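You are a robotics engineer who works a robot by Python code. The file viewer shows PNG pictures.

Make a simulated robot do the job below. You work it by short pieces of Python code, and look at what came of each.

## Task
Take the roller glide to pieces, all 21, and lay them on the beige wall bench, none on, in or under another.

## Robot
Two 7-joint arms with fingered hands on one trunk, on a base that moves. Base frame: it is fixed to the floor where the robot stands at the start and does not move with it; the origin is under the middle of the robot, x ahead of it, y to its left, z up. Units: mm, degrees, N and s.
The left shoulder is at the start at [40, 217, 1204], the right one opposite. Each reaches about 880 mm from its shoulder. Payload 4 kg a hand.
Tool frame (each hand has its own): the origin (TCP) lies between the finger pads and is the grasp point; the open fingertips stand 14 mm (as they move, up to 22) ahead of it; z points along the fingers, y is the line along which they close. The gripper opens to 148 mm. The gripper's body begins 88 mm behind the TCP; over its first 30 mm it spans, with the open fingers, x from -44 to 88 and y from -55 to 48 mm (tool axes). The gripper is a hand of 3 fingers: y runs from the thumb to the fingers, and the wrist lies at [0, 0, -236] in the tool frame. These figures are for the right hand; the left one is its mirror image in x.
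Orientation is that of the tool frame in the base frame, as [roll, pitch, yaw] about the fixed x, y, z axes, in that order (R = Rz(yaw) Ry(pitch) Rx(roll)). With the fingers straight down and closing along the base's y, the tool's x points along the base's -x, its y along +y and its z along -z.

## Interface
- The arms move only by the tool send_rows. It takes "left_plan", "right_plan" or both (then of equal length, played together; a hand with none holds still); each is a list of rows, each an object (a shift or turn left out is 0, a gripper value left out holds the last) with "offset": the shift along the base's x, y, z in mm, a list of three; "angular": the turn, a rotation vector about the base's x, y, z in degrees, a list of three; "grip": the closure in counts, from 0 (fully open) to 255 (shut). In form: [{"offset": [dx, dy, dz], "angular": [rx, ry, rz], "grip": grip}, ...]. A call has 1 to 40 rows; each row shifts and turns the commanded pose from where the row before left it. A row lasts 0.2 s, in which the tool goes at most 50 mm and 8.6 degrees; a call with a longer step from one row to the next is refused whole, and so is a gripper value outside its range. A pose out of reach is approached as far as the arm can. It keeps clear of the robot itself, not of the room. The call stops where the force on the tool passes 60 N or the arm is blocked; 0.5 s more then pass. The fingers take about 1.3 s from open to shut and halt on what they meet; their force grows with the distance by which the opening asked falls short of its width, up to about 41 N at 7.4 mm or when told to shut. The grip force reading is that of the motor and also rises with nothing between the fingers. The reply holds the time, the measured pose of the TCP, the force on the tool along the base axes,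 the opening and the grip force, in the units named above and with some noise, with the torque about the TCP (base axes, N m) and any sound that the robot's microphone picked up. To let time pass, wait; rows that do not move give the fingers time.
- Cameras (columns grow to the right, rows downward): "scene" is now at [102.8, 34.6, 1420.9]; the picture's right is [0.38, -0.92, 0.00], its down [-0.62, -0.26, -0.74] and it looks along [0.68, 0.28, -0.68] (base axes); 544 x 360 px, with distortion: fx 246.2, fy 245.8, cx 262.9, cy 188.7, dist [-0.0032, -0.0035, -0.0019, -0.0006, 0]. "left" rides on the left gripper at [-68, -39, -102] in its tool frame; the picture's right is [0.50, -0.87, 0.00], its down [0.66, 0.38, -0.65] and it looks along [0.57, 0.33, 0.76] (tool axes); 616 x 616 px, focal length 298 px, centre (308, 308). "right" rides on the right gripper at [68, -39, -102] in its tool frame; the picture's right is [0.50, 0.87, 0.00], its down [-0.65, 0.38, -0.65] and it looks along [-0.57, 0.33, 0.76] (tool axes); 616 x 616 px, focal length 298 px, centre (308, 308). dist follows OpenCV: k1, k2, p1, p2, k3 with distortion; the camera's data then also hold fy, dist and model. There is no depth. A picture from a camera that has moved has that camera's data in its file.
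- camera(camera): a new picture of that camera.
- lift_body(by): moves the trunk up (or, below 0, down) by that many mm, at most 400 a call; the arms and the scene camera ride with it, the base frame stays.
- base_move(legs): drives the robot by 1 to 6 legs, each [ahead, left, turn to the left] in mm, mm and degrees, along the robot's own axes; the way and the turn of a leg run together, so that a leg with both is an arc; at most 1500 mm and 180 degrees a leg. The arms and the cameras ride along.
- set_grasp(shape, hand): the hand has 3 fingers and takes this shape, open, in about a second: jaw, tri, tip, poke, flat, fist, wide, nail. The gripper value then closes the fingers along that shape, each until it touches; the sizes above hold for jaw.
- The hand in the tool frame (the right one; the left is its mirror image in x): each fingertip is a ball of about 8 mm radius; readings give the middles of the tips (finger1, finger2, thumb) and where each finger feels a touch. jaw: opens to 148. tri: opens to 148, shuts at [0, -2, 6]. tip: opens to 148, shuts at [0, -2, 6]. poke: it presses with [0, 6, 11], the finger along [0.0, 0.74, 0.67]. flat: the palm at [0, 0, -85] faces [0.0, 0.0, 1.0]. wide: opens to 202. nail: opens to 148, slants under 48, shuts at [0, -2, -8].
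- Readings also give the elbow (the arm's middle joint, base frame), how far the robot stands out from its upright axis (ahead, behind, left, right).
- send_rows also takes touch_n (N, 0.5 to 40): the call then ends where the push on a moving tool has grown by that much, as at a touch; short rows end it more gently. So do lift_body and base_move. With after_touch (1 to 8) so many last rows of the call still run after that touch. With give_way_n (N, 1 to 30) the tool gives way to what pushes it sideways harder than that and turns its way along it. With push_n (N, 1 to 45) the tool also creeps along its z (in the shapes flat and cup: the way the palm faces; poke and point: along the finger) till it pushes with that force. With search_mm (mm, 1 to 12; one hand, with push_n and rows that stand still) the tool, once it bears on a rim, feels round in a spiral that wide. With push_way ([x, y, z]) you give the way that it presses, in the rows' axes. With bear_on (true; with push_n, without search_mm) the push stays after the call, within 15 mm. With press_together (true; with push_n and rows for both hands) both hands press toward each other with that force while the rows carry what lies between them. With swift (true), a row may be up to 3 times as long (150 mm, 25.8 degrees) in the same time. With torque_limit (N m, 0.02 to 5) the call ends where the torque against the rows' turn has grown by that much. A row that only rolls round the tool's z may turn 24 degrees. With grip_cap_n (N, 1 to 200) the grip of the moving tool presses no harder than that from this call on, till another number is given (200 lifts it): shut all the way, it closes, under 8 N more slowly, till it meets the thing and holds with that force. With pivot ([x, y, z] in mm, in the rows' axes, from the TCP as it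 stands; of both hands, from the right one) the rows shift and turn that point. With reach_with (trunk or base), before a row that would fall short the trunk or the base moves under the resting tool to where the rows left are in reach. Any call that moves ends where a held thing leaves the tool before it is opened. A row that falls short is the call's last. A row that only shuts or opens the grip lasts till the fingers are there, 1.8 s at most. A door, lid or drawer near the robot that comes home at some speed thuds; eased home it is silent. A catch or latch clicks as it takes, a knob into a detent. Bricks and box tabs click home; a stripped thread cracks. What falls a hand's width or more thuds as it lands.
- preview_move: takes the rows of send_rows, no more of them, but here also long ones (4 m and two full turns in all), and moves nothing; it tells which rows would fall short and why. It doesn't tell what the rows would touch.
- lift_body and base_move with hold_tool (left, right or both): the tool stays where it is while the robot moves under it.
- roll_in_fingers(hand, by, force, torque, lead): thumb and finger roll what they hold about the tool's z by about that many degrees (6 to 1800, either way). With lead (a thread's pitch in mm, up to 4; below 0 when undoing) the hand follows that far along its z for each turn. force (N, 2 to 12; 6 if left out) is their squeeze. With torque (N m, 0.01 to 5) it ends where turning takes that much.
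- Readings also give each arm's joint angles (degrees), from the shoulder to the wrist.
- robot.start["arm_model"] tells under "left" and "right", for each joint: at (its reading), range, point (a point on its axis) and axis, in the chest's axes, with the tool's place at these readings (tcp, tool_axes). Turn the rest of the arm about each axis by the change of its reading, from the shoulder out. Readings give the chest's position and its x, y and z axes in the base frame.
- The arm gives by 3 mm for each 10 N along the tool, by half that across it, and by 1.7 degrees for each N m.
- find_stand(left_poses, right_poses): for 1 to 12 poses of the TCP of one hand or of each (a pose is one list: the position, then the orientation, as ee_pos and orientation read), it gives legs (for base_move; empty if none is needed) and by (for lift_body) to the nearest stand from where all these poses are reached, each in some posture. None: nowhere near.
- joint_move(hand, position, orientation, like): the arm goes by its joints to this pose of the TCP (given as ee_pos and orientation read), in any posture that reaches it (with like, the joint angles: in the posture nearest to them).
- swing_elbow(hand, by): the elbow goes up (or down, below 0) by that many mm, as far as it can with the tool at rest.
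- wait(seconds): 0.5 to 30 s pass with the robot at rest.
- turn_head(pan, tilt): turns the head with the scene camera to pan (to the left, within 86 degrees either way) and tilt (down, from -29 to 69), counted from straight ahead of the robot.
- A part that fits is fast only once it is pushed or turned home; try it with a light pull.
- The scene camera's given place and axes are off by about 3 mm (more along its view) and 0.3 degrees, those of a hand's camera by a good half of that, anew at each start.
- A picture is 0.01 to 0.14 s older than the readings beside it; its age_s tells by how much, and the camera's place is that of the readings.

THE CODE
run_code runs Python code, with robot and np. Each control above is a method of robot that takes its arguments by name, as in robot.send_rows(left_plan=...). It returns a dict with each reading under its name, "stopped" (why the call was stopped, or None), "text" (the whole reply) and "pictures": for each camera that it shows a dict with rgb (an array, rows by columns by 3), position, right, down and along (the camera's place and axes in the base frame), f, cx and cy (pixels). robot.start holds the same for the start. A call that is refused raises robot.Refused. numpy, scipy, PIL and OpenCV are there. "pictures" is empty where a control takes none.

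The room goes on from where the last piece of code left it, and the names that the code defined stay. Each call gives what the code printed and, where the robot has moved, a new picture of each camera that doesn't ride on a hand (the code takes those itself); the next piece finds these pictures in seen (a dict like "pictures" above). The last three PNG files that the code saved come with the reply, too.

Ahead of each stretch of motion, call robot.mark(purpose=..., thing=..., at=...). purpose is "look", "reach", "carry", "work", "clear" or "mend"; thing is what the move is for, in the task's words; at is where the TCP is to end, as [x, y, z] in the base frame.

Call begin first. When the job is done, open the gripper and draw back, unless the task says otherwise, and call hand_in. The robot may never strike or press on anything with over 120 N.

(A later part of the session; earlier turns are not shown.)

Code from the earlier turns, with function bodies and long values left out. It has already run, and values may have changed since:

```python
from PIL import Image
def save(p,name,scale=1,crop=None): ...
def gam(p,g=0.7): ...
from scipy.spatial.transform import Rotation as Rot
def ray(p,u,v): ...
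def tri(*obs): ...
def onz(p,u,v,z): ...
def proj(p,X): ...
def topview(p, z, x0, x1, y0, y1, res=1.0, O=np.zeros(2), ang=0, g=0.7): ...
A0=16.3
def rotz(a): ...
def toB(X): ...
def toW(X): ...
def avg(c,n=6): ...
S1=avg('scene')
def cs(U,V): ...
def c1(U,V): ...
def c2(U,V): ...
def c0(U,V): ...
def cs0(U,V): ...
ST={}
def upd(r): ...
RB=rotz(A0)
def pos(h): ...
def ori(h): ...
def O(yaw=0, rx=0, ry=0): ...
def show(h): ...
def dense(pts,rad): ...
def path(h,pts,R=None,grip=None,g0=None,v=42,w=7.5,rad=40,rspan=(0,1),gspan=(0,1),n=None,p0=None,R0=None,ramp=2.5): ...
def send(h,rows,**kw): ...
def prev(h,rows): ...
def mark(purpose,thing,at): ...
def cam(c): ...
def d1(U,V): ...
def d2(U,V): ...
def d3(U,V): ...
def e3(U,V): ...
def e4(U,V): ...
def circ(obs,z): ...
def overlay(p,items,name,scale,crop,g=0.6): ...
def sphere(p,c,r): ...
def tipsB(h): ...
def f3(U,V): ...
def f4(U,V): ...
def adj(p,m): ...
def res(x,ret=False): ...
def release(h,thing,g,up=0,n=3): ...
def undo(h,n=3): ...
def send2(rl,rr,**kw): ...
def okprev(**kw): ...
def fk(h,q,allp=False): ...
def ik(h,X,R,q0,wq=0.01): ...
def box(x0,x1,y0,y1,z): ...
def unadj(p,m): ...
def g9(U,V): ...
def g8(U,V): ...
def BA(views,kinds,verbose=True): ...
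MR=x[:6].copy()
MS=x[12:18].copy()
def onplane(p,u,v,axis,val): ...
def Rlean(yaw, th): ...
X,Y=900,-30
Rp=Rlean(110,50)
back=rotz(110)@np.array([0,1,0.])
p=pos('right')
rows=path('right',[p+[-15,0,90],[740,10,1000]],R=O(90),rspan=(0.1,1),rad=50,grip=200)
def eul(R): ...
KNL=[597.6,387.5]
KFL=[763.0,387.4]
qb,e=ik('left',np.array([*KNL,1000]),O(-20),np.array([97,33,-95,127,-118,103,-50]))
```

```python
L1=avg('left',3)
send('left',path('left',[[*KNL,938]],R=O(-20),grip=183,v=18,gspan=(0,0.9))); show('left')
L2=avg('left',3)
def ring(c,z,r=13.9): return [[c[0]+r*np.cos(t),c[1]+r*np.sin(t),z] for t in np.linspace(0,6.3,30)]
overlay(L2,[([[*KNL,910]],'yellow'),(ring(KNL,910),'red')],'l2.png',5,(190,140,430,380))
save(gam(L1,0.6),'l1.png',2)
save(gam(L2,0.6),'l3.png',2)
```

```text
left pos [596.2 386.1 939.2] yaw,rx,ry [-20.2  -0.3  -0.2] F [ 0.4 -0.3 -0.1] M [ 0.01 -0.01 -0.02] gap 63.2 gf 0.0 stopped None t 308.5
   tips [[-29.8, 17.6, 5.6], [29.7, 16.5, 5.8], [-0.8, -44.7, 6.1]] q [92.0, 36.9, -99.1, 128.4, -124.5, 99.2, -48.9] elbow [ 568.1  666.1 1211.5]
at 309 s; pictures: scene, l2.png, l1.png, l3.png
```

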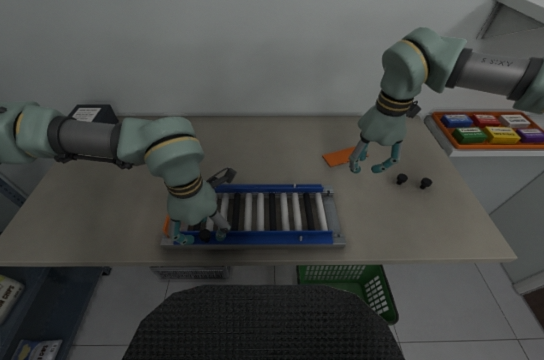

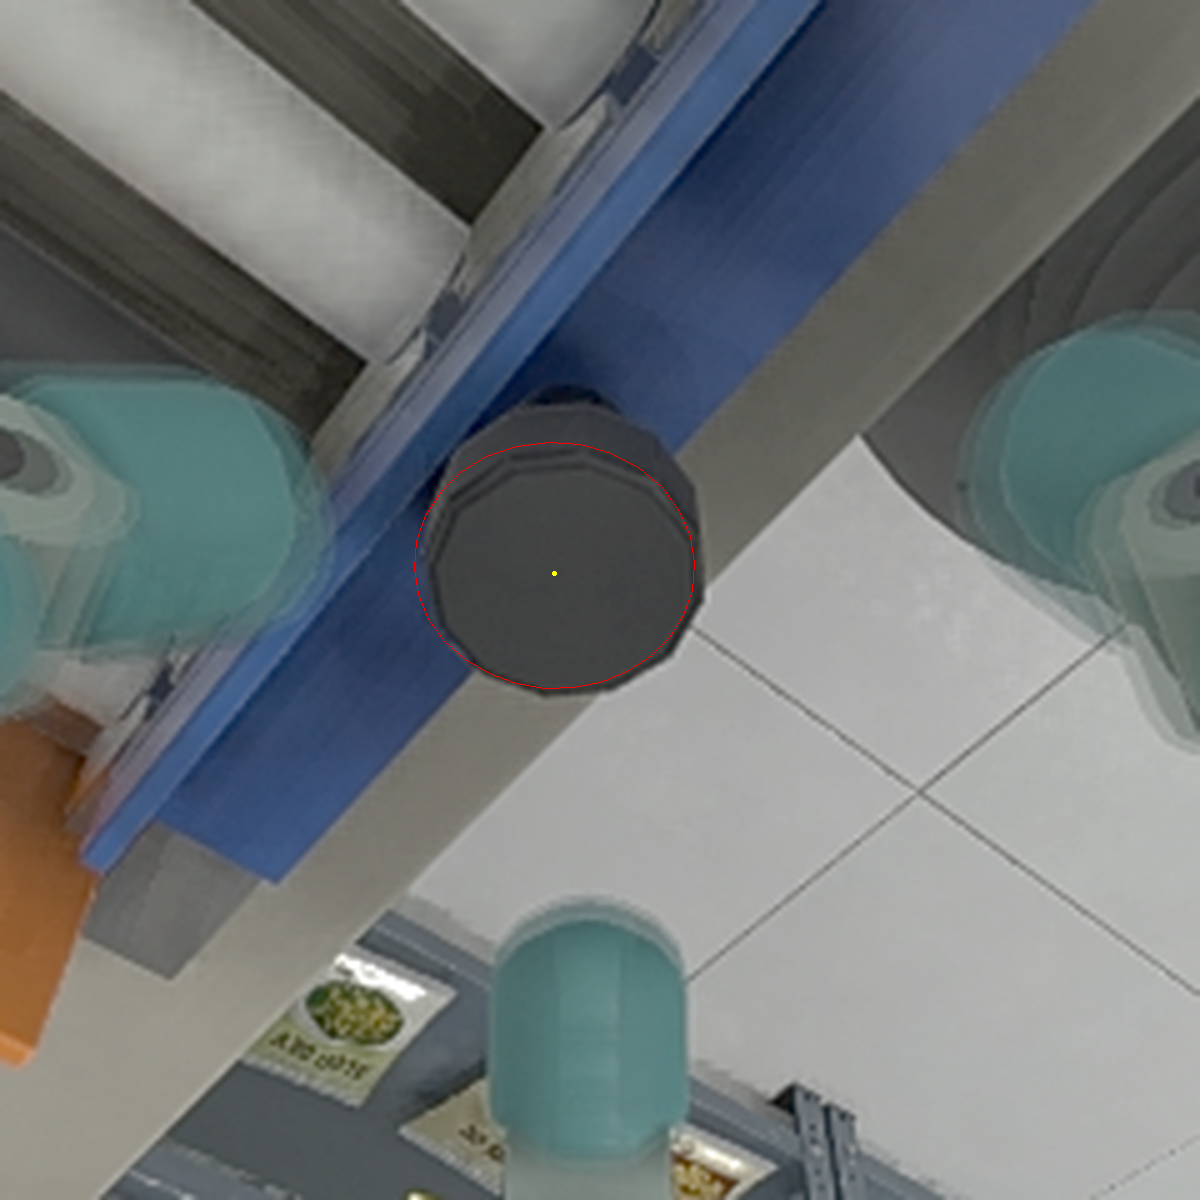

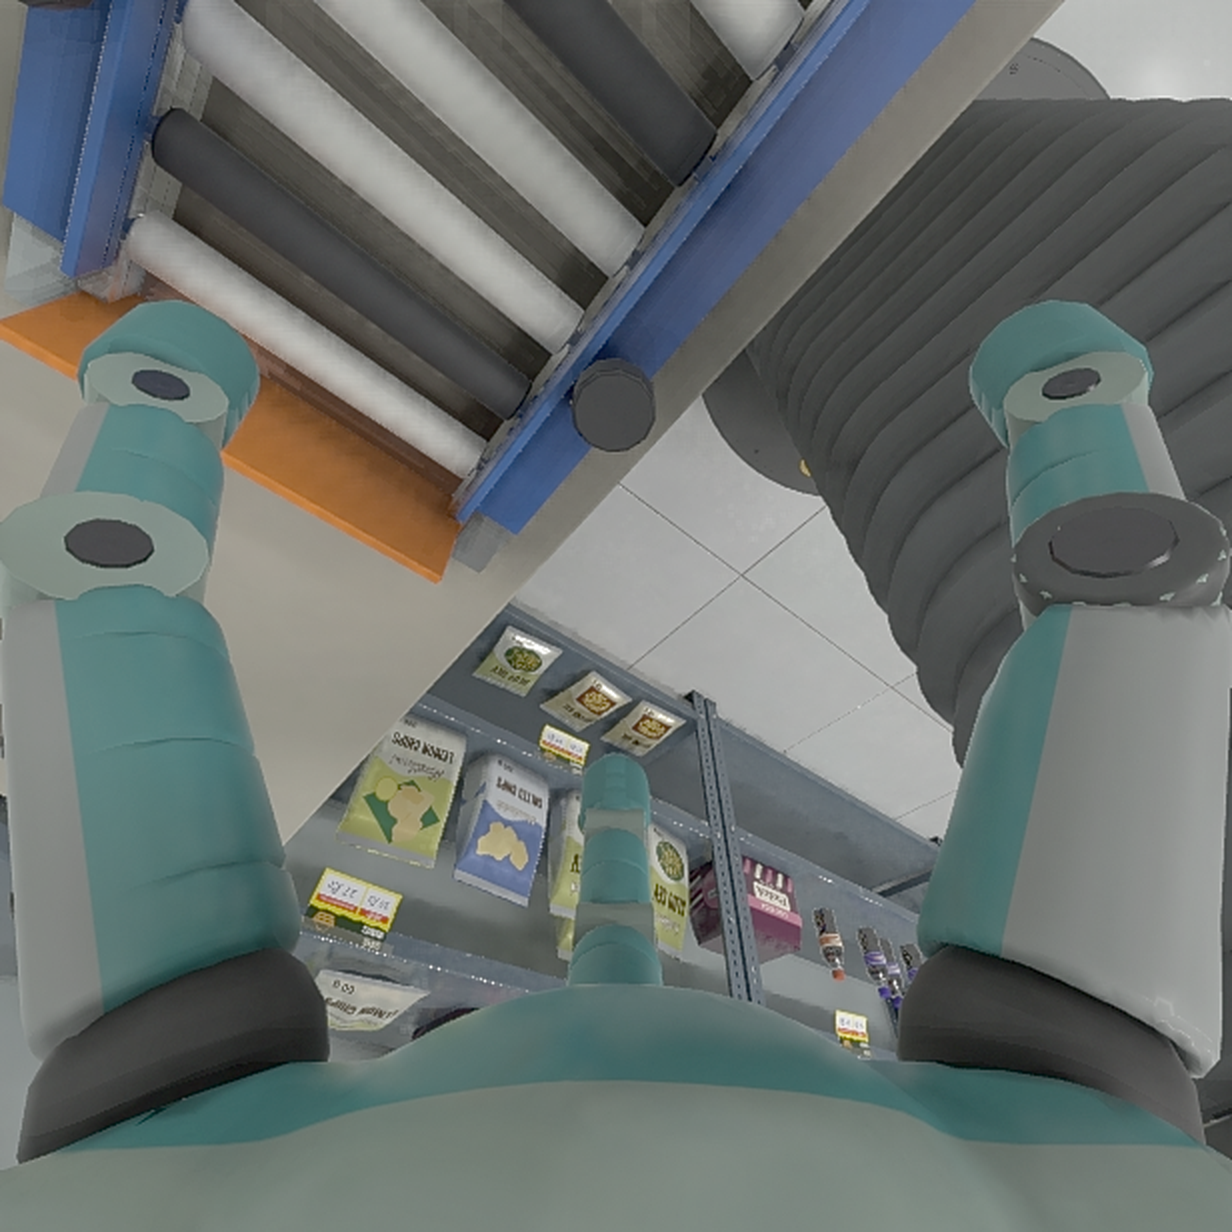

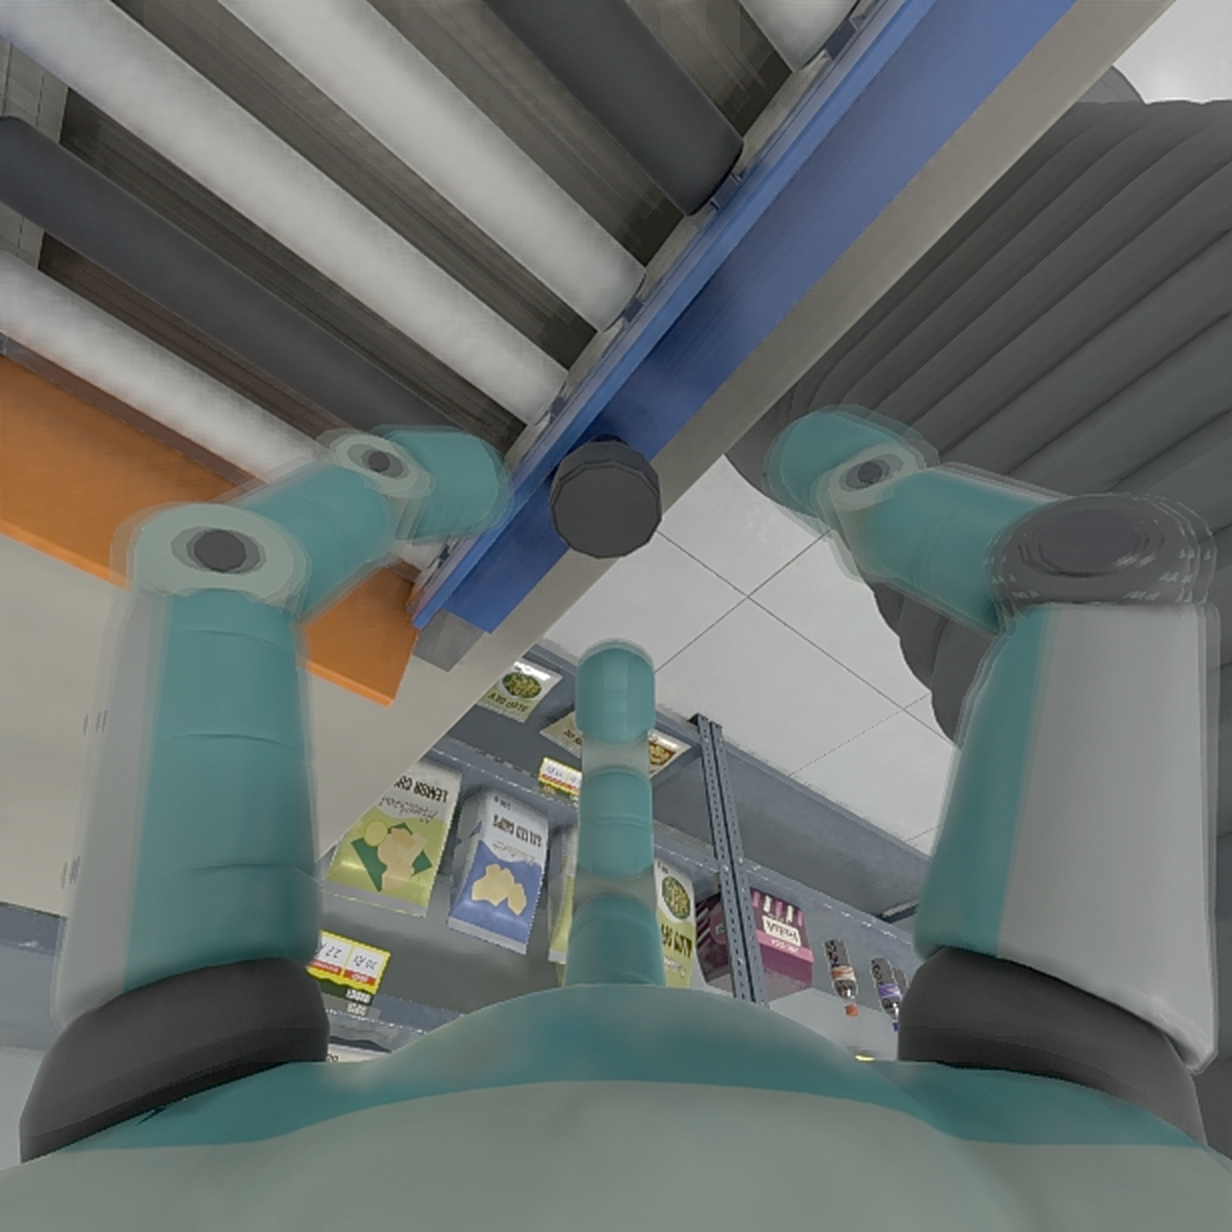

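```python
send('left',path('left',[[597.3,387.3,911]],R=O(-20),v=6,ramp=1.5),touch_n=4); show('left')
L3=avg('left',3)
if ST['stopped'] is None:
    mark('work','near left knob',[*KNL,919])
    ok=undo('left',2)
save(gam(L3,0.6),'l1.png',4,(190,160,430,400))
save(gam(cam('left'),0.6),'l2.png',4,(190,160,430,400))
```

```text
left pos [599.  386.9 910.7] yaw,rx,ry [-19.8   0.3  -0.1] F [-0.2 -0.2 -1.2] M [ 0.02  0.04 -0.02] gap 43.0 gf 0.1 stopped None t 310.6
   tips [[-25.3, 13.9, 6.2], [25.4, 13.7, 4.7], [-0.6, -29.1, 5.8]] q [89.1, 36.1, -101.2, 127.1, -127.8, 97.7, -47.7] elbow [ 572.9  661.9 1195.7]
None -399.0 7
left pos [599.1 388.  914.4] yaw,rx,ry [20.9  0.2 -2. ] F [0.5 0.3 0.5] M [ 0.01 -0.    0.01] gap 56.2 gf 0.0 stopped None t 384.8
   tips [[-31.0, 18.1, 5.9], [30.7, 17.3, 5.8], [-0.6, -35.8, 6.2]] q [86.3, 37.0, -97.0, 128.5, -132.1, 102.3, -8.5] elbow [ 565.3  665.9 1182.6]
    ['fingers rolled: -399.0']
None -910.0 6
left pos [597.5 385.4 917.1] yaw,rx,ry [-149.1    0.3   -1.9] F [-0.4  0.1  0.2] M [-0.   -0.01  0.  ] gap 30.0 gf 0.1 stopped None t 448.3
   tips [[-19.9, 11.4, 5.5], [19.9, 12.3, 5.9], [-0.7, -23.4, 6.0]] q [65.3, 34.6, -70.1, 128.8, -155.9, 135.6, 158.4] elbow [ 550.5  652.6 1086.3]
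    ['fingers rolled: -910.0']
at 448 s; pictures: scene, l1.png, l2.png
```

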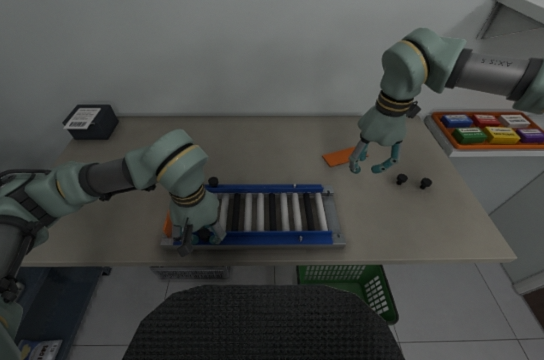

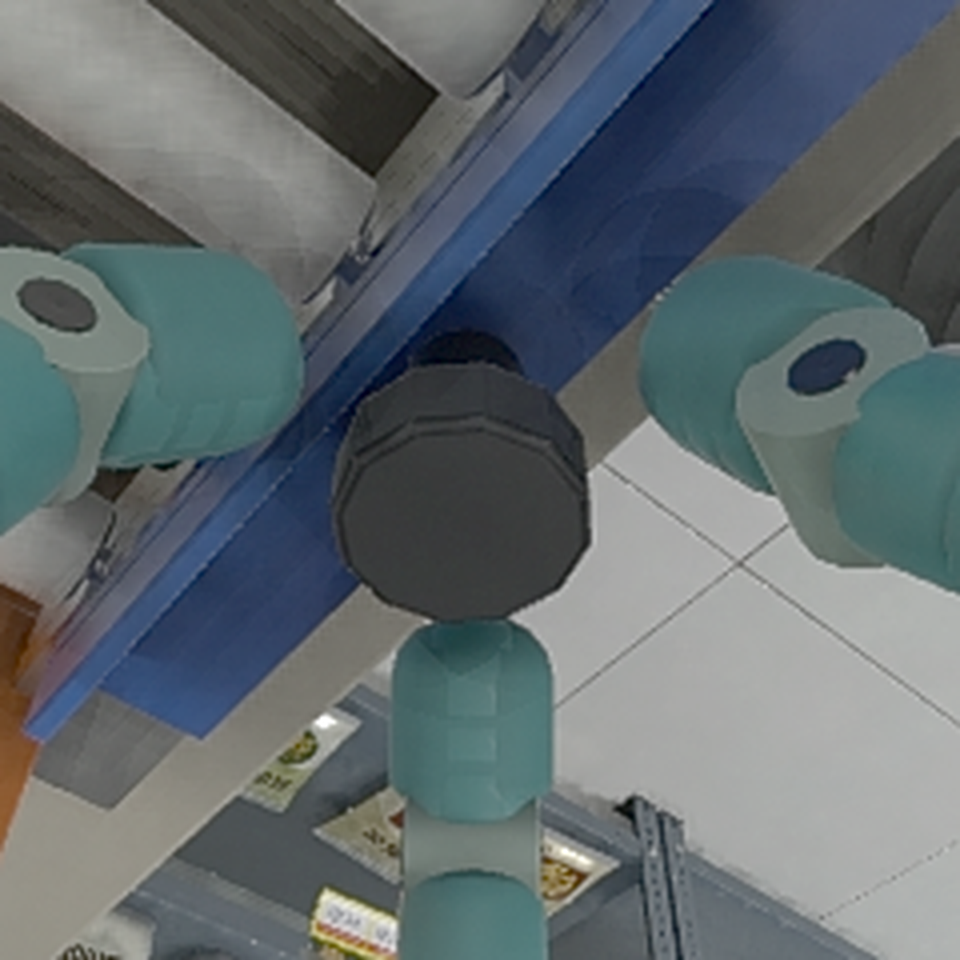

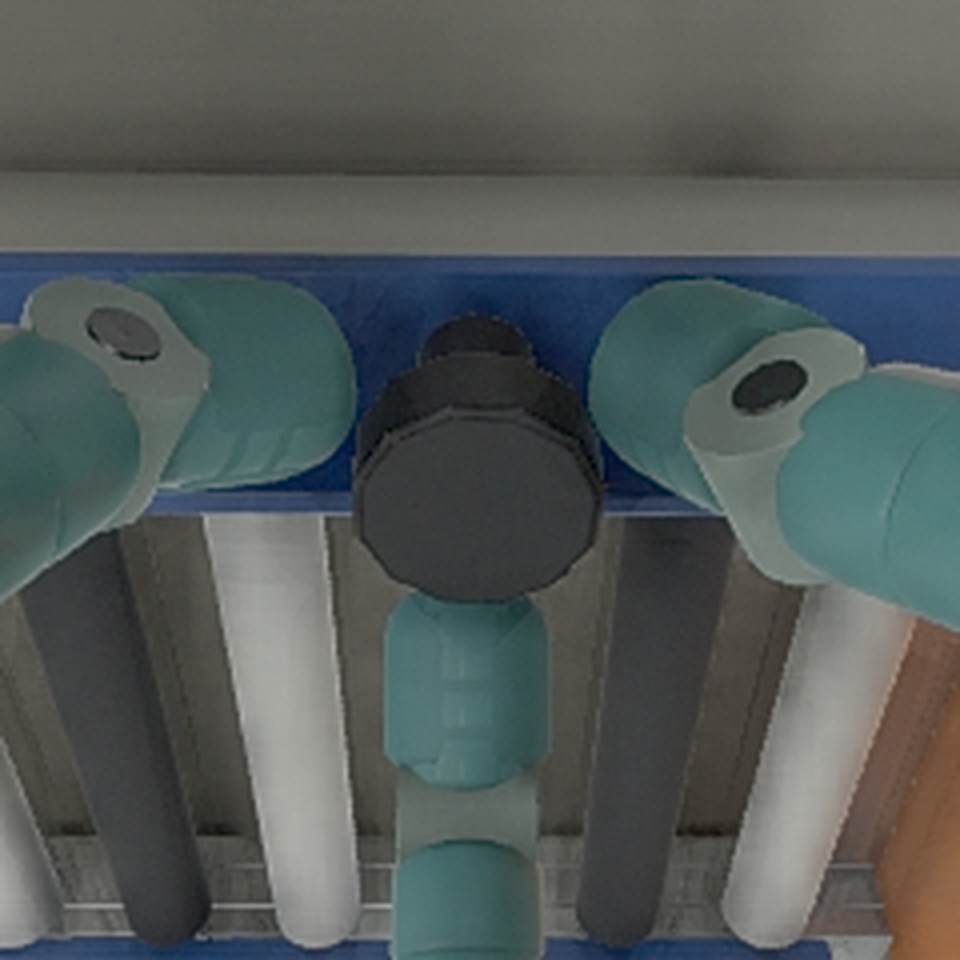

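```python
ok=undo('left',1)
save(gam(cam('left'),0.6),'l2.png',4,(190,160,430,400))
```

```text
it has come off its thread and is still held -180.0 2
left pos [597.3 387.9 924.9] yaw,rx,ry [-149.1    0.1   -1.8] F [ 0.3  1.4 -0.1] M [ 0.03 -0.02 -0.02] gap 21.2 gf 4.2 stopped it has come off its thread and is still held t 465.2
   tips [[-17.2, 9.4, 6.0], [15.6, 8.6, 5.6], [0.6, -19.7, 6.6]] q [66.1, 34.7, -69.7, 129.0, -154.8, 136.0, 158.5] elbow [ 551.7  656.4 1087.6]
    ['left_touch: [[-12.3, 5.7, 6.9], [12.1, 6.1, 7.3], [0.3, -13.0, 7.3]]', 'fingers rolled: -180.0', 'stopped: it has come off its thread and is still held']
at 465 s; pictures: scene, l2.png
```

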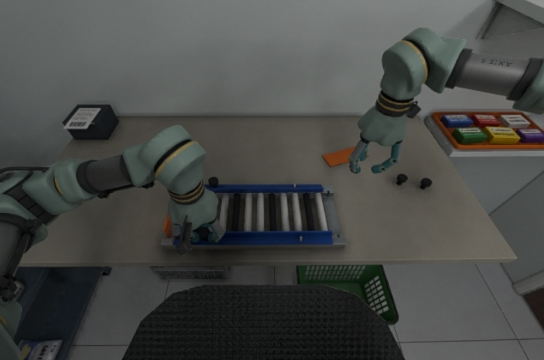

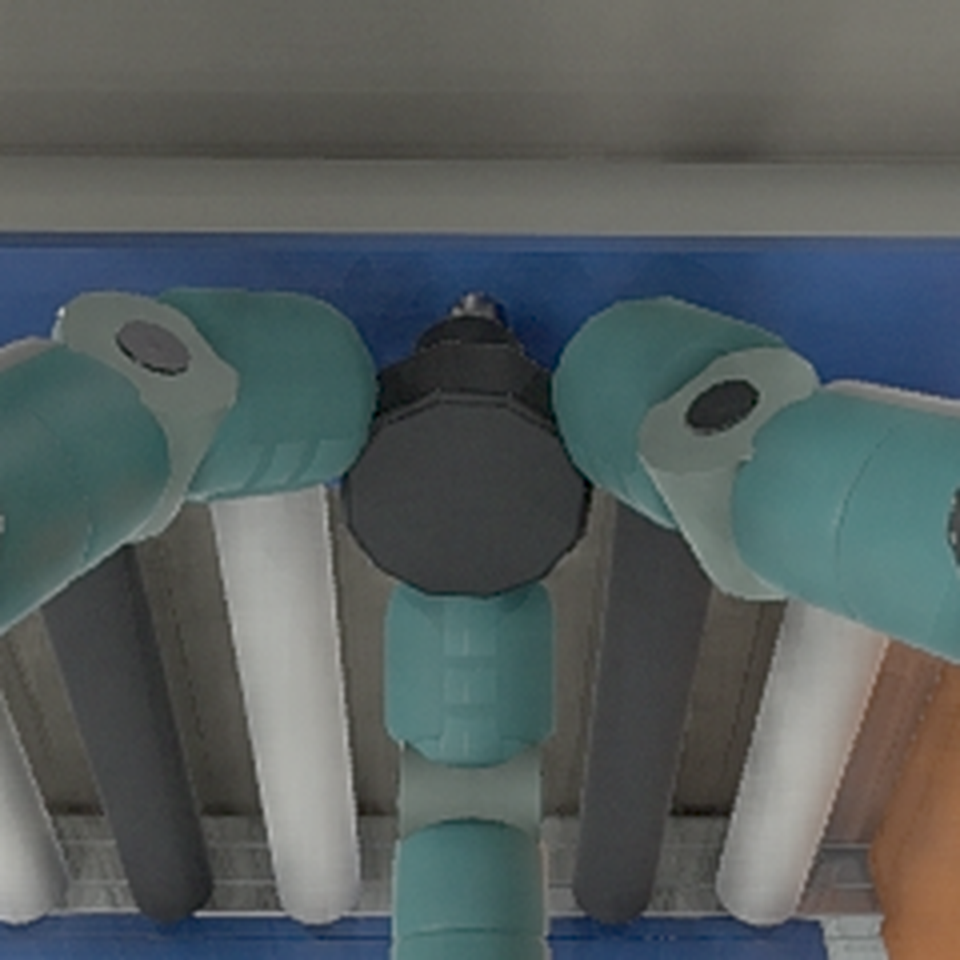

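```python
K3=[788,757];K4=[808,697]
p=pos('left')
mark('carry','near left knob',[*K3,882])
rows=path('left',[[p[0],p[1],1000],[*K3,985],[*K3,892]],R=O(80),rspan=(0.07,0.9),rad=50)
if okprev(left=rows):
    send('left',rows,grip_cap_n=10); show('left')
    send('left',path('left',[[*K3,874]],R=O(80),v=2.5,ramp=1),touch_n=1.8); show('left')
    save(gam(cam('left'),0.6),'l2.png',3,(190,160,430,400))
```

```text
left pos [788.  756.2 891.7] yaw,rx,ry [80.1  0.2 -0.2] F [-0.2 -0.4  0.5] M [ 0.   -0.02  0.02] gap 22.0 gf 6.8 stopped None t 471.1
   tips [[-17.2, 9.4, 6.0], [15.6, 8.6, 5.6], [0.6, -19.7, 6.6]] q [82.7, 51.9, -91.7, 54.6, -119.0, 96.9, -36.4] elbow [ 505.8  740.3 1173.7]
    ['left_touch: [[-11.9, 5.9, 5.5], [12.6, 5.9, 5.9], [0.4, -13.1, 5.7]]']
left pos [791.5 756.1 881.1] yaw,rx,ry [79.9  0.1 -0.1] F [-0.5  0.4 -0.2] M [-0.   -0.01 -0.01] gap 22.7 gf 8.1 stopped stopped in row 7 (left hand): the force on the tool changed by as much as was asked; the commanded pose now lies on the row's line, as far along as the tool got t 472.9
   tips [[-17.2, 9.4, 6.0], [15.6, 8.6, 5.6], [0.6, -19.7, 6.6]] q [81.4, 50.8, -91.5, 52.4, -118.4, 95.7, -37.3] elbow [ 512.5  733.7 1169.4]
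    ['left_touch: [[-11.8, 6.7, 5.7], [11.7, 7.0, 5.8], [0.6, -12.6, 5.8]]', "stopped in row 7 (left hand): the force on the tool changed by as much as was asked; the commanded pose now lies on the row's line, as far along as the tool got"]
at 473 s; pictures: scene, l2.png
```

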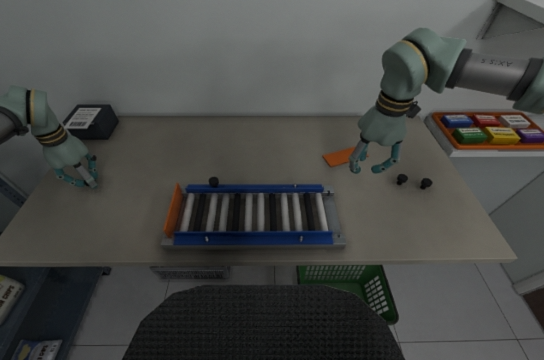

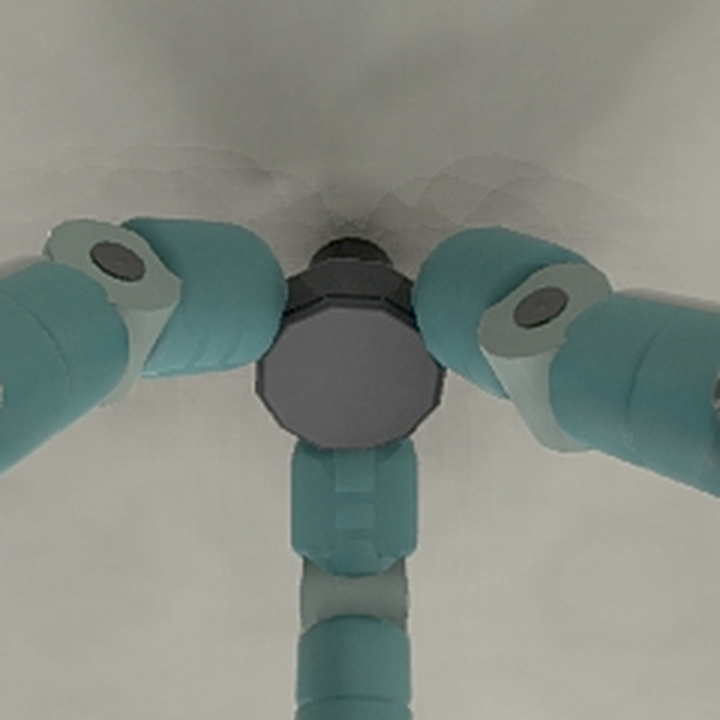

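```python
p=pos('left')
mark('clear','near left knob',p+[0,0,60])
send('left',[{'grip':183}])
mark('reach','far left knob',[*KFL,910])
rows=path('left',[[p[0],p[1],980],[*KFL,990],[*KFL,932]],R=O(10),rspan=(0.08,0.95),rad=55)
if okprev(left=rows):
    send('left',rows); show('left')
    L4=avg('left',3)
    overlay(L4,[([[*KFL,910]],'yellow'),(ring(KFL,910),'red')],'l2.png',4,(190,140,430,380))
```

```text
left pos [761.8 388.9 934.3] yaw,rx,ry [10.3 -0.1  0.3] F [-0.1  0.   0.1] M [ 0.02  0.01 -0.01] gap 40.4 gf 0.1 stopped None t 478.1
   tips [[-25.8, 13.7, 6.1], [25.4, 13.7, 5.6], [0.5, -28.2, 6.1]] q [90.0, 28.1, -96.4, 88.6, -120.8, 100.6, -50.1] elbow [ 594.5  616.5 1203.4]
at 478 s; pictures: scene, l2.png
```

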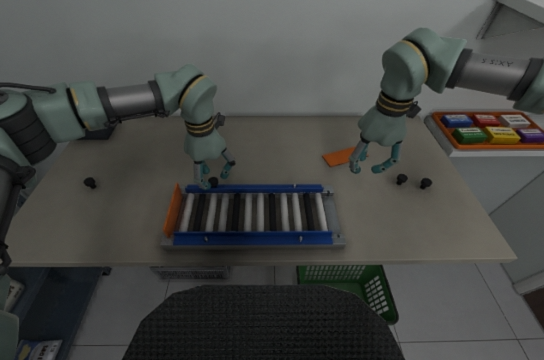

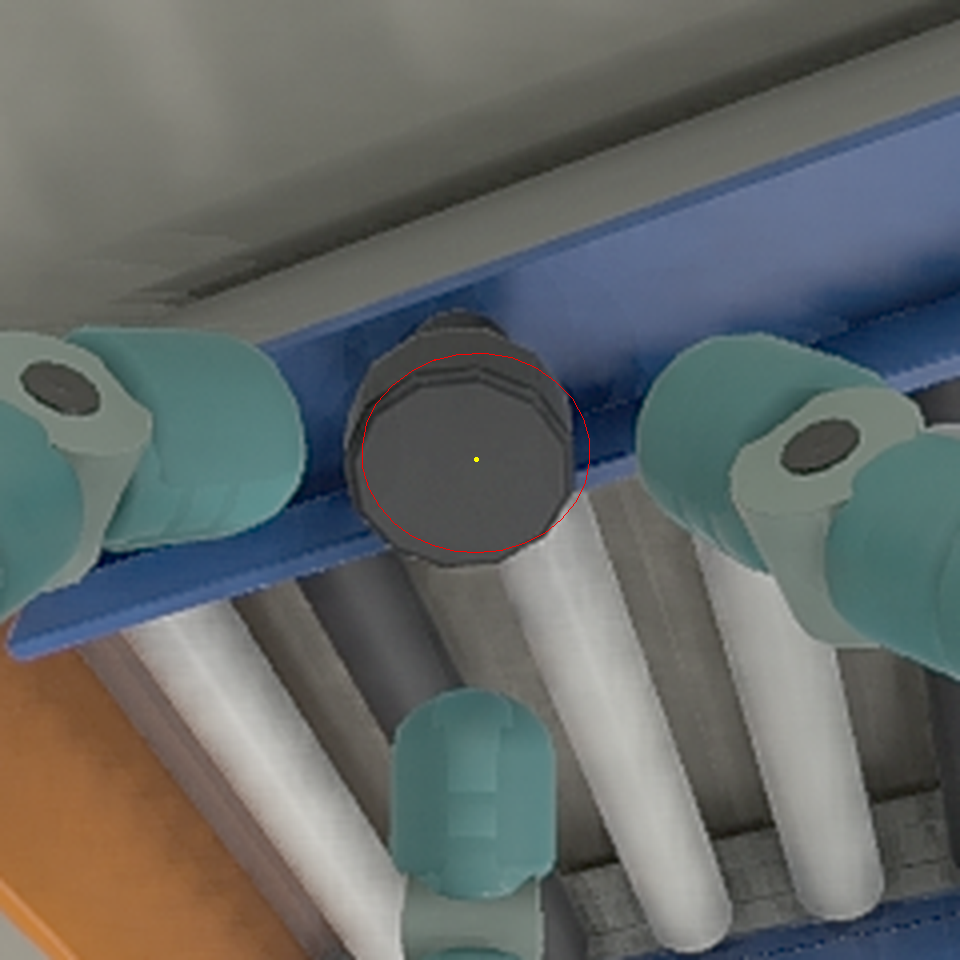

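```python
c=toB(onz(L4,190+463/4,140+468/4,911));print(c)
send('left',path('left',[[c[0],c[1],910]],R=O(10),v=5,ramp=1.5),touch_n=4); show('left')
L5=avg('left',3)
if ST['stopped'] is None:
    mark('work','far left knob',[c[0],c[1],919])
    ok=undo('left',2)
save(gam(L5,0.6),'l1.png',3,(190,160,430,400))
save(gam(cam('left'),0.6),'l2.png',3,(190,160,430,400))
```

```text
[763.  389.1 911. ]
left pos [761.1 390.1 907.5] yaw,rx,ry [9.9 0.  0. ] F [ 0.6 -0.9 -0.4] M [ 0.01 -0.03 -0.01] gap 40.4 gf 0.0 stopped None t 480.3
   tips [[-25.8, 13.7, 6.1], [25.4, 13.7, 5.6], [0.5, -28.2, 6.1]] q [86.3, 28.1, -95.6, 88.0, -123.7, 99.0, -50.0] elbow [ 590.3  614.2 1183.9]
None -251.0 6
left pos [763.5 388.8 912.4] yaw,rx,ry [79.9  1.   1.5] F [ 0.  -0.3 -0.1] M [-0.   -0.01 -0.01] gap 83.8 gf 0.1 stopped None t 545.8
   tips [[-43.3, 25.7, 5.6], [43.0, 25.2, 6.1], [0.1, -49.7, 5.9]] q [86.3, 26.7, -94.9, 85.5, -124.1, 102.3, 17.3] elbow [ 600.   605.9 1184.9]
    ['fingers rolled: -251.0']
None -880.0 6
left pos [763.4 389.9 914. ] yaw,rx,ry [-120.3    0.8    1.5] F [-0.3 -0.2 -0.1] M [-0.03  0.01 -0.04] gap 32.8 gf 0.1 stopped None t 610.0
   tips [[-21.8, 11.0, 6.1], [21.8, 11.5, 6.1], [0.1, -24.9, 6.4]] q [78.8, 26.8, -81.8, 85.8, -137.4, 114.6, 170.1] elbow [ 593.2  607.6 1148.9]
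    ['fingers rolled: -880.0']
at 610 s; pictures: scene, l1.png, l2.png
```

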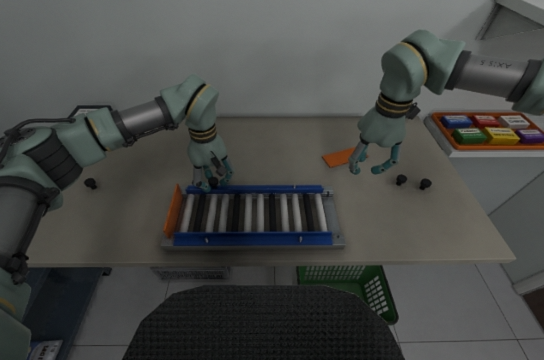

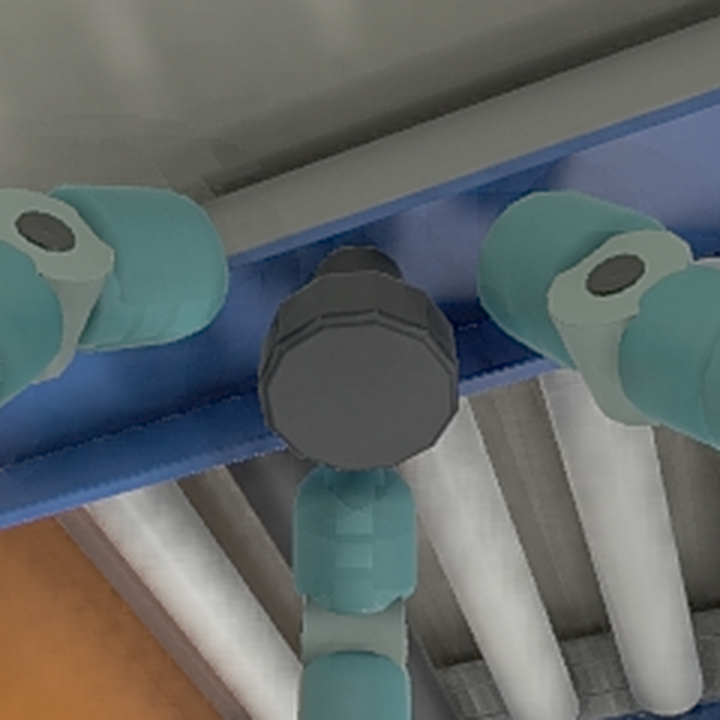

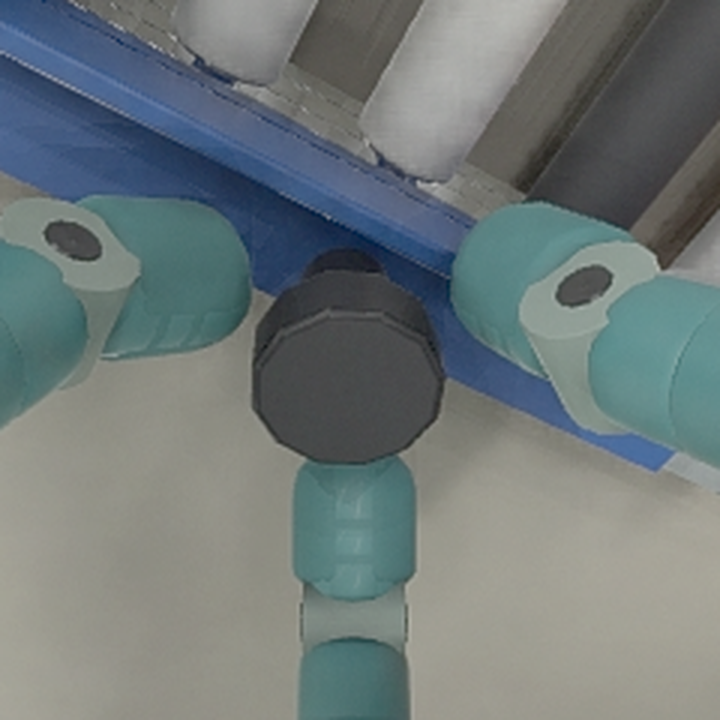

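```python
ok=undo('left',2)
save(gam(cam('left'),0.6),'l2.png',3,(190,160,430,400))
S5=adj(avg('scene',5),MS)
a=topview(adj(S1,MS),880,540,820,20,540,0.45,ang=A0);b=topview(S5,880,540,820,20,540,0.45,ang=A0)
Image.fromarray(np.vstack([a,b])).save('t.png')
```

```text
it has come off its thread and is still held -360.0 3
left pos [763.2 388.8 921.2] yaw,rx,ry [-120.3    0.7    1.6] F [-0.4 -0.5  0.1] M [-0.05  0.01  0.  ] gap 25.3 gf 3.9 stopped it has come off its thread and is still held t 640.8
   tips [[-18.1, 10.0, 4.8], [17.4, 10.0, 5.9], [0.0, -19.1, 4.9]] q [80.8, 27.0, -84.0, 85.7, -134.5, 112.9, 171.1] elbow [ 593.7  607.7 1160. ]
    ['left_touch: [[-12.1, 6.9, 6.5], [10.8, 7.2, 5.6], [-1.6, -12.8, 5.3]]', 'fingers rolled: -360.0', 'stopped: it has come off its thread and is still held']
at 641 s; pictures: scene, l2.png, t.png
```

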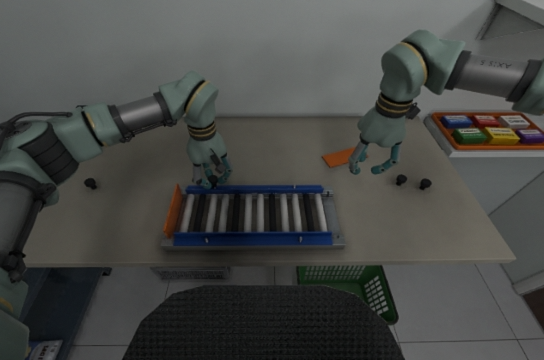

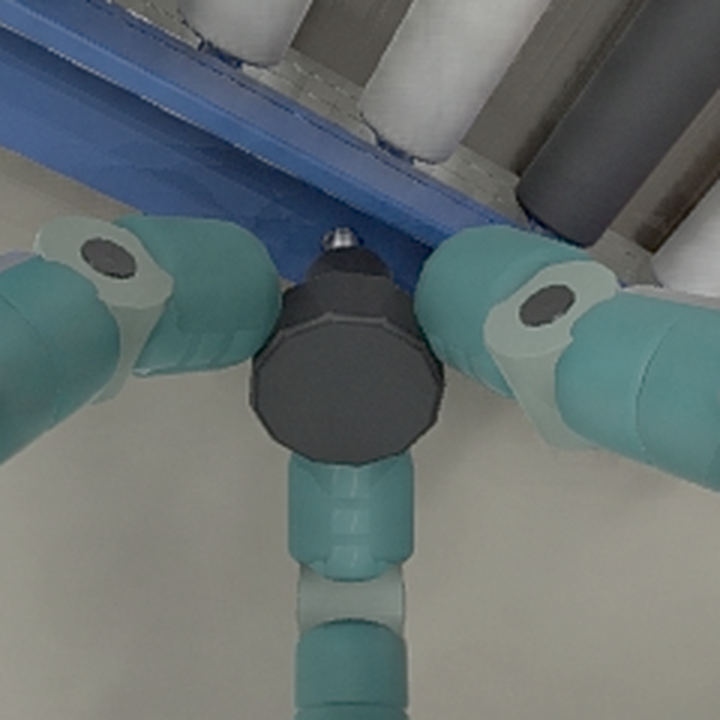

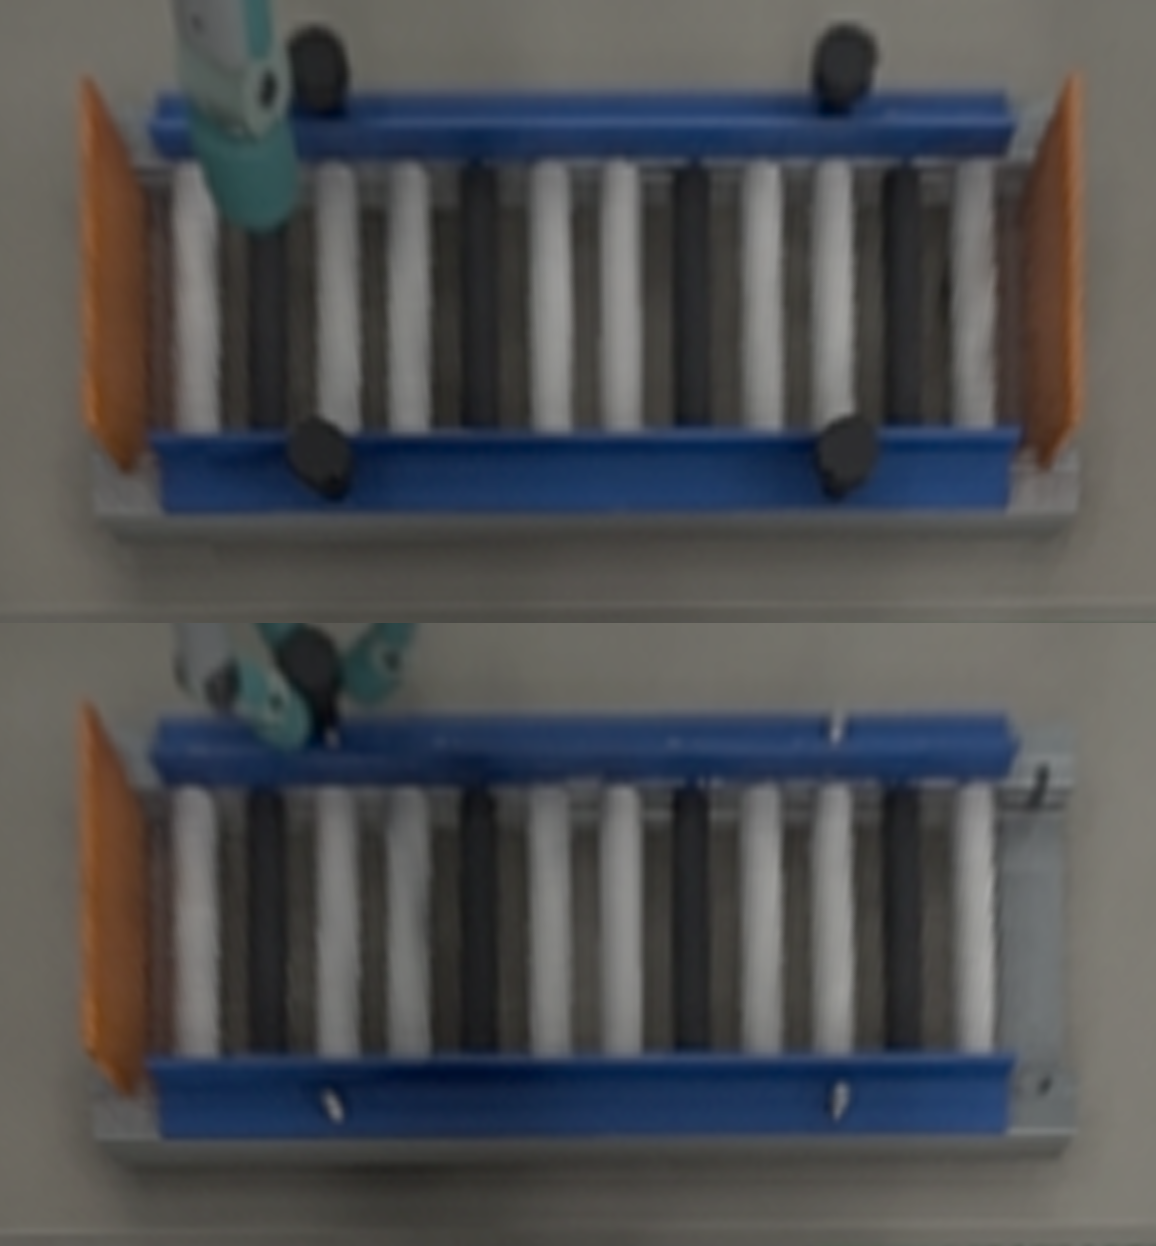

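```python
p=pos('left')
mark('carry','far left knob',[*K4,879])
rl=path('left',[[p[0],p[1],1000],[*K4,985],[*K4,889]],R=O(120),rspan=(0.07,0.9),rad=50)
RN=[613.5,275.5]
rr=path('right',[[*RN,1000],[*RN,928]],R=O(90.5),grip=195,rad=70,n=len(rl)-3)
rr=[{'offset':[0,0,0]}]*(len(rl)-len(rr))+rr
if okprev(left=rl) and okprev(right=rr):
    send2(rl,rr); show('left'); show('right')
    send('left',path('left',[[*K4,873]],R=O(120),v=2.5,ramp=1),touch_n=1.8); show('left')
    save(gam(cam('left'),0.6),'l2.png',3,(190,160,430,400))
    R11=adj(avg('right',3),MR)
    def lipN(y): return 615.9-(y-86)*0.0085
    overlay(R11,[([[lipN(y)+d,y,896] for y in (200,350)],'yellow') for d in (-1.3,1.3)]+[([[lipN(y)-25.3,y,883.5] for y in (200,350)],'red')],'r2.png',4,(160,100,460,400))
```

```text
left pos [808.8 696.  888.4] yaw,rx,ry [120.    0.1  -0.2] F [-0.  -0.1  0.3] M [-0.01  0.01  0.01] gap 24.4 gf 7.4 stopped None t 646.3
   tips [[-16.9, 10.0, 5.4], [15.8, 10.3, 5.1], [0.1, -18.4, 6.2]] q [86.6, 46.8, -101.3, 57.7, -111.9, 91.4, 13.6] elbow [ 530.4  717.7 1188. ]
    ['left_touch: [[-12.2, 6.7, 5.7], [11.6, 7.0, 6.8], [-0.6, -13.4, 5.9]]']
right pos [612.5 275.8 928. ] yaw,rx,ry [90.3 -0.1 -0.2] F [ 0.2  0.2 -0.1] M [-0.    0.02  0.  ] gap 34.4 gf 0.0 stopped None t 646.3
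   tips [[21.5, 12.2, 5.4], [-21.6, 12.2, 5.9], [0.5, -24.6, 5.8]] q [90.3, 10.6, -98.5, 109.8, -123.3, 98.5, 68.9] elbow [ 622.5   -1.9 1207.4]
    ['left_touch: [[-12.2, 6.7, 5.7], [11.6, 7.0, 6.8], [-0.6, -13.4, 5.9]]']
left pos [809.3 697.3 877.9] yaw,rx,ry [120.   -0.1   0.3] F [-0.6  0.7  0.6] M [ 0.03  0.05 -0.01] gap 24.2 gf 7.5 stopped stopped in row 7 (left hand): the force on the tool changed by as much as was asked; the commanded pose now lies on the row's line, as far along as the tool got t 648.2
   tips [[-16.9, 10.0, 5.4], [15.8, 10.3, 5.1], [0.1, -18.4, 6.2]] q [85.3, 46.0, -101.2, 55.8, -111.4, 90.9, 12.7] elbow [ 534.9  711.6 1179.7]
    ['left_touch: [[-12.0, 6.6, 5.9], [10.8, 7.5, 6.4], [-0.6, -13.3, 5.1]]', "stopped in row 7 (left hand): the force on the tool changed by as much as was asked; the commanded pose now lies on the row's line, as far along as the tool got"]
at 648 s; pictures: scene, l2.png, r2.png
```

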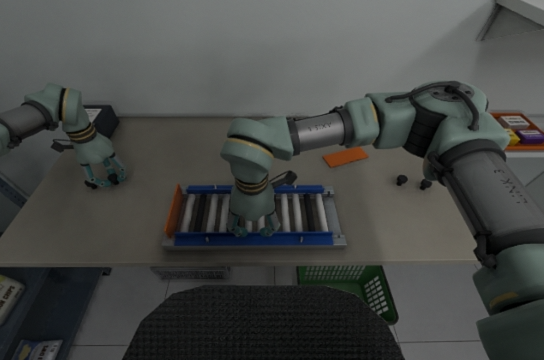

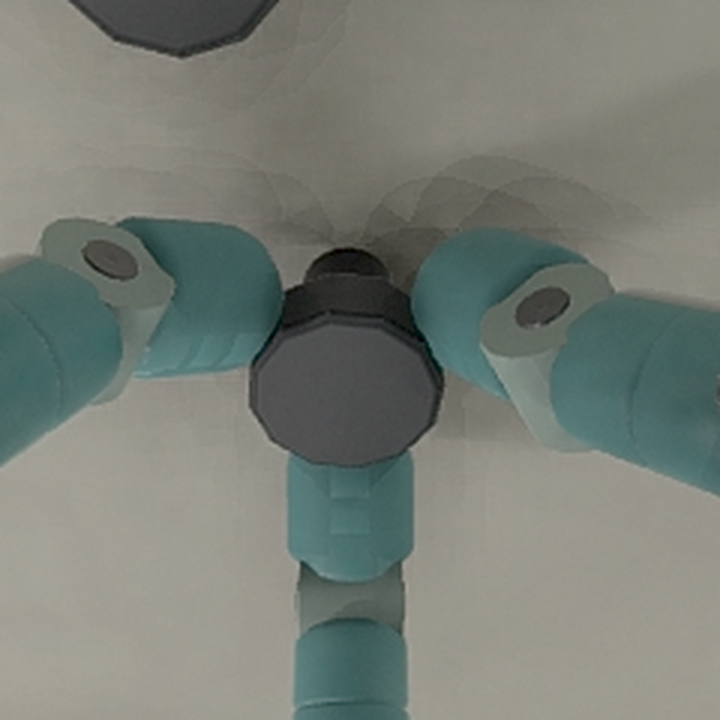

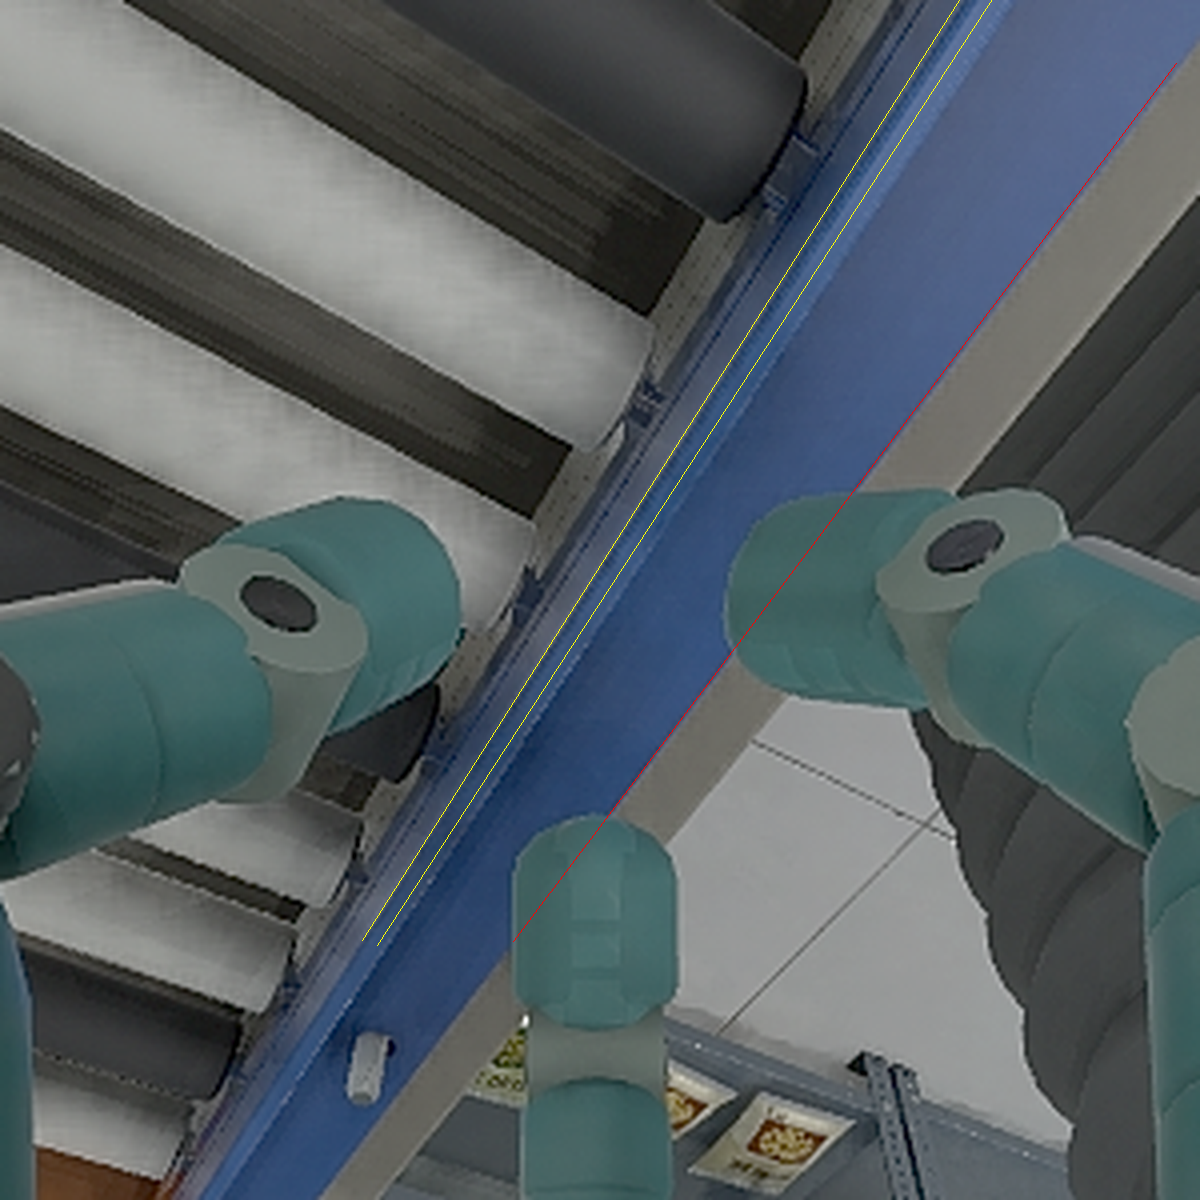

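```python
p=pos('left')
mark('clear','far left knob',p+[0,0,60])
send('left',[{'grip':183}])
PL=[680.5,483.5]
mark('reach','left end plate',[PL[0],PL[1]+1.5,906])
rows=path('left',[[p[0],p[1],975],[PL[0],PL[1]+1.5,990],[PL[0],PL[1]+1.5,945]],R=O(0.5),rspan=(0.1,0.95),rad=50)
if okprev(left=rows): send('left',rows); show('left')
L6=avg('left',3)
overlay(L6,[(box(608.5,753,481,485.5,914),'yellow')],'l2.png',2,(0,0,616,616))
mark('reach','near rail',[611.8,275.5,898])
send('right',path('right',[[611.8,275.5,906]],R=O(90.5),v=10,ramp=1),touch_n=3)
if ST['stopped'] is None: send('right',path('right',[[611.8,275.5,892]],R=O(90.5),v=2,ramp=1),touch_n=2.5)
show('right')
save(gam(cam('right'),0.6),'r2.png',4,(160,130,460,400))
```

```text
left pos [677.7 486.3 944.6] yaw,rx,ry [ 0.6 -0.6  0.2] F [-0.1 -0.8 -0.2] M [-0.04  0.    0.04] gap 42.5 gf 0.1 stopped None t 654.2
   tips [[-24.9, 14.0, 6.3], [25.0, 14.2, 6.4], [0.8, -28.3, 6.6]] q [99.4, 47.0, -108.2, 111.8, -115.2, 91.6, -52.9] elbow [ 527.8  717.9 1247.1]
right pos [611.2 274.1 898.1] yaw,rx,ry [90.5 -0.   0.5] F [-0.2 -0.1  2.1] M [0.08 0.01 0.  ] gap 34.6 gf 0.1 stopped stopped in row 7 (right hand): the force on the tool changed by as much as was asked; the commanded pose now lies on the row's line, as far along as the tool got t 657.6
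   tips [[21.8, 12.9, 5.7], [-21.1, 12.1, 6.6], [0.5, -24.6, 5.8]] q [87.1, 10.4, -100.6, 108.7, -125.4, 96.4, 69.0] elbow [ 620.9   -2.6 1184.5]
    ['right_touch: [-, [-21.4, 9.5, 15.2], -]', "stopped in row 7 (right hand): the force on the tool changed by as much as was asked; the commanded pose now lies on the row's line, as far along as the tool got"]
at 658 s; pictures: scene, l2.png, r2.png
```

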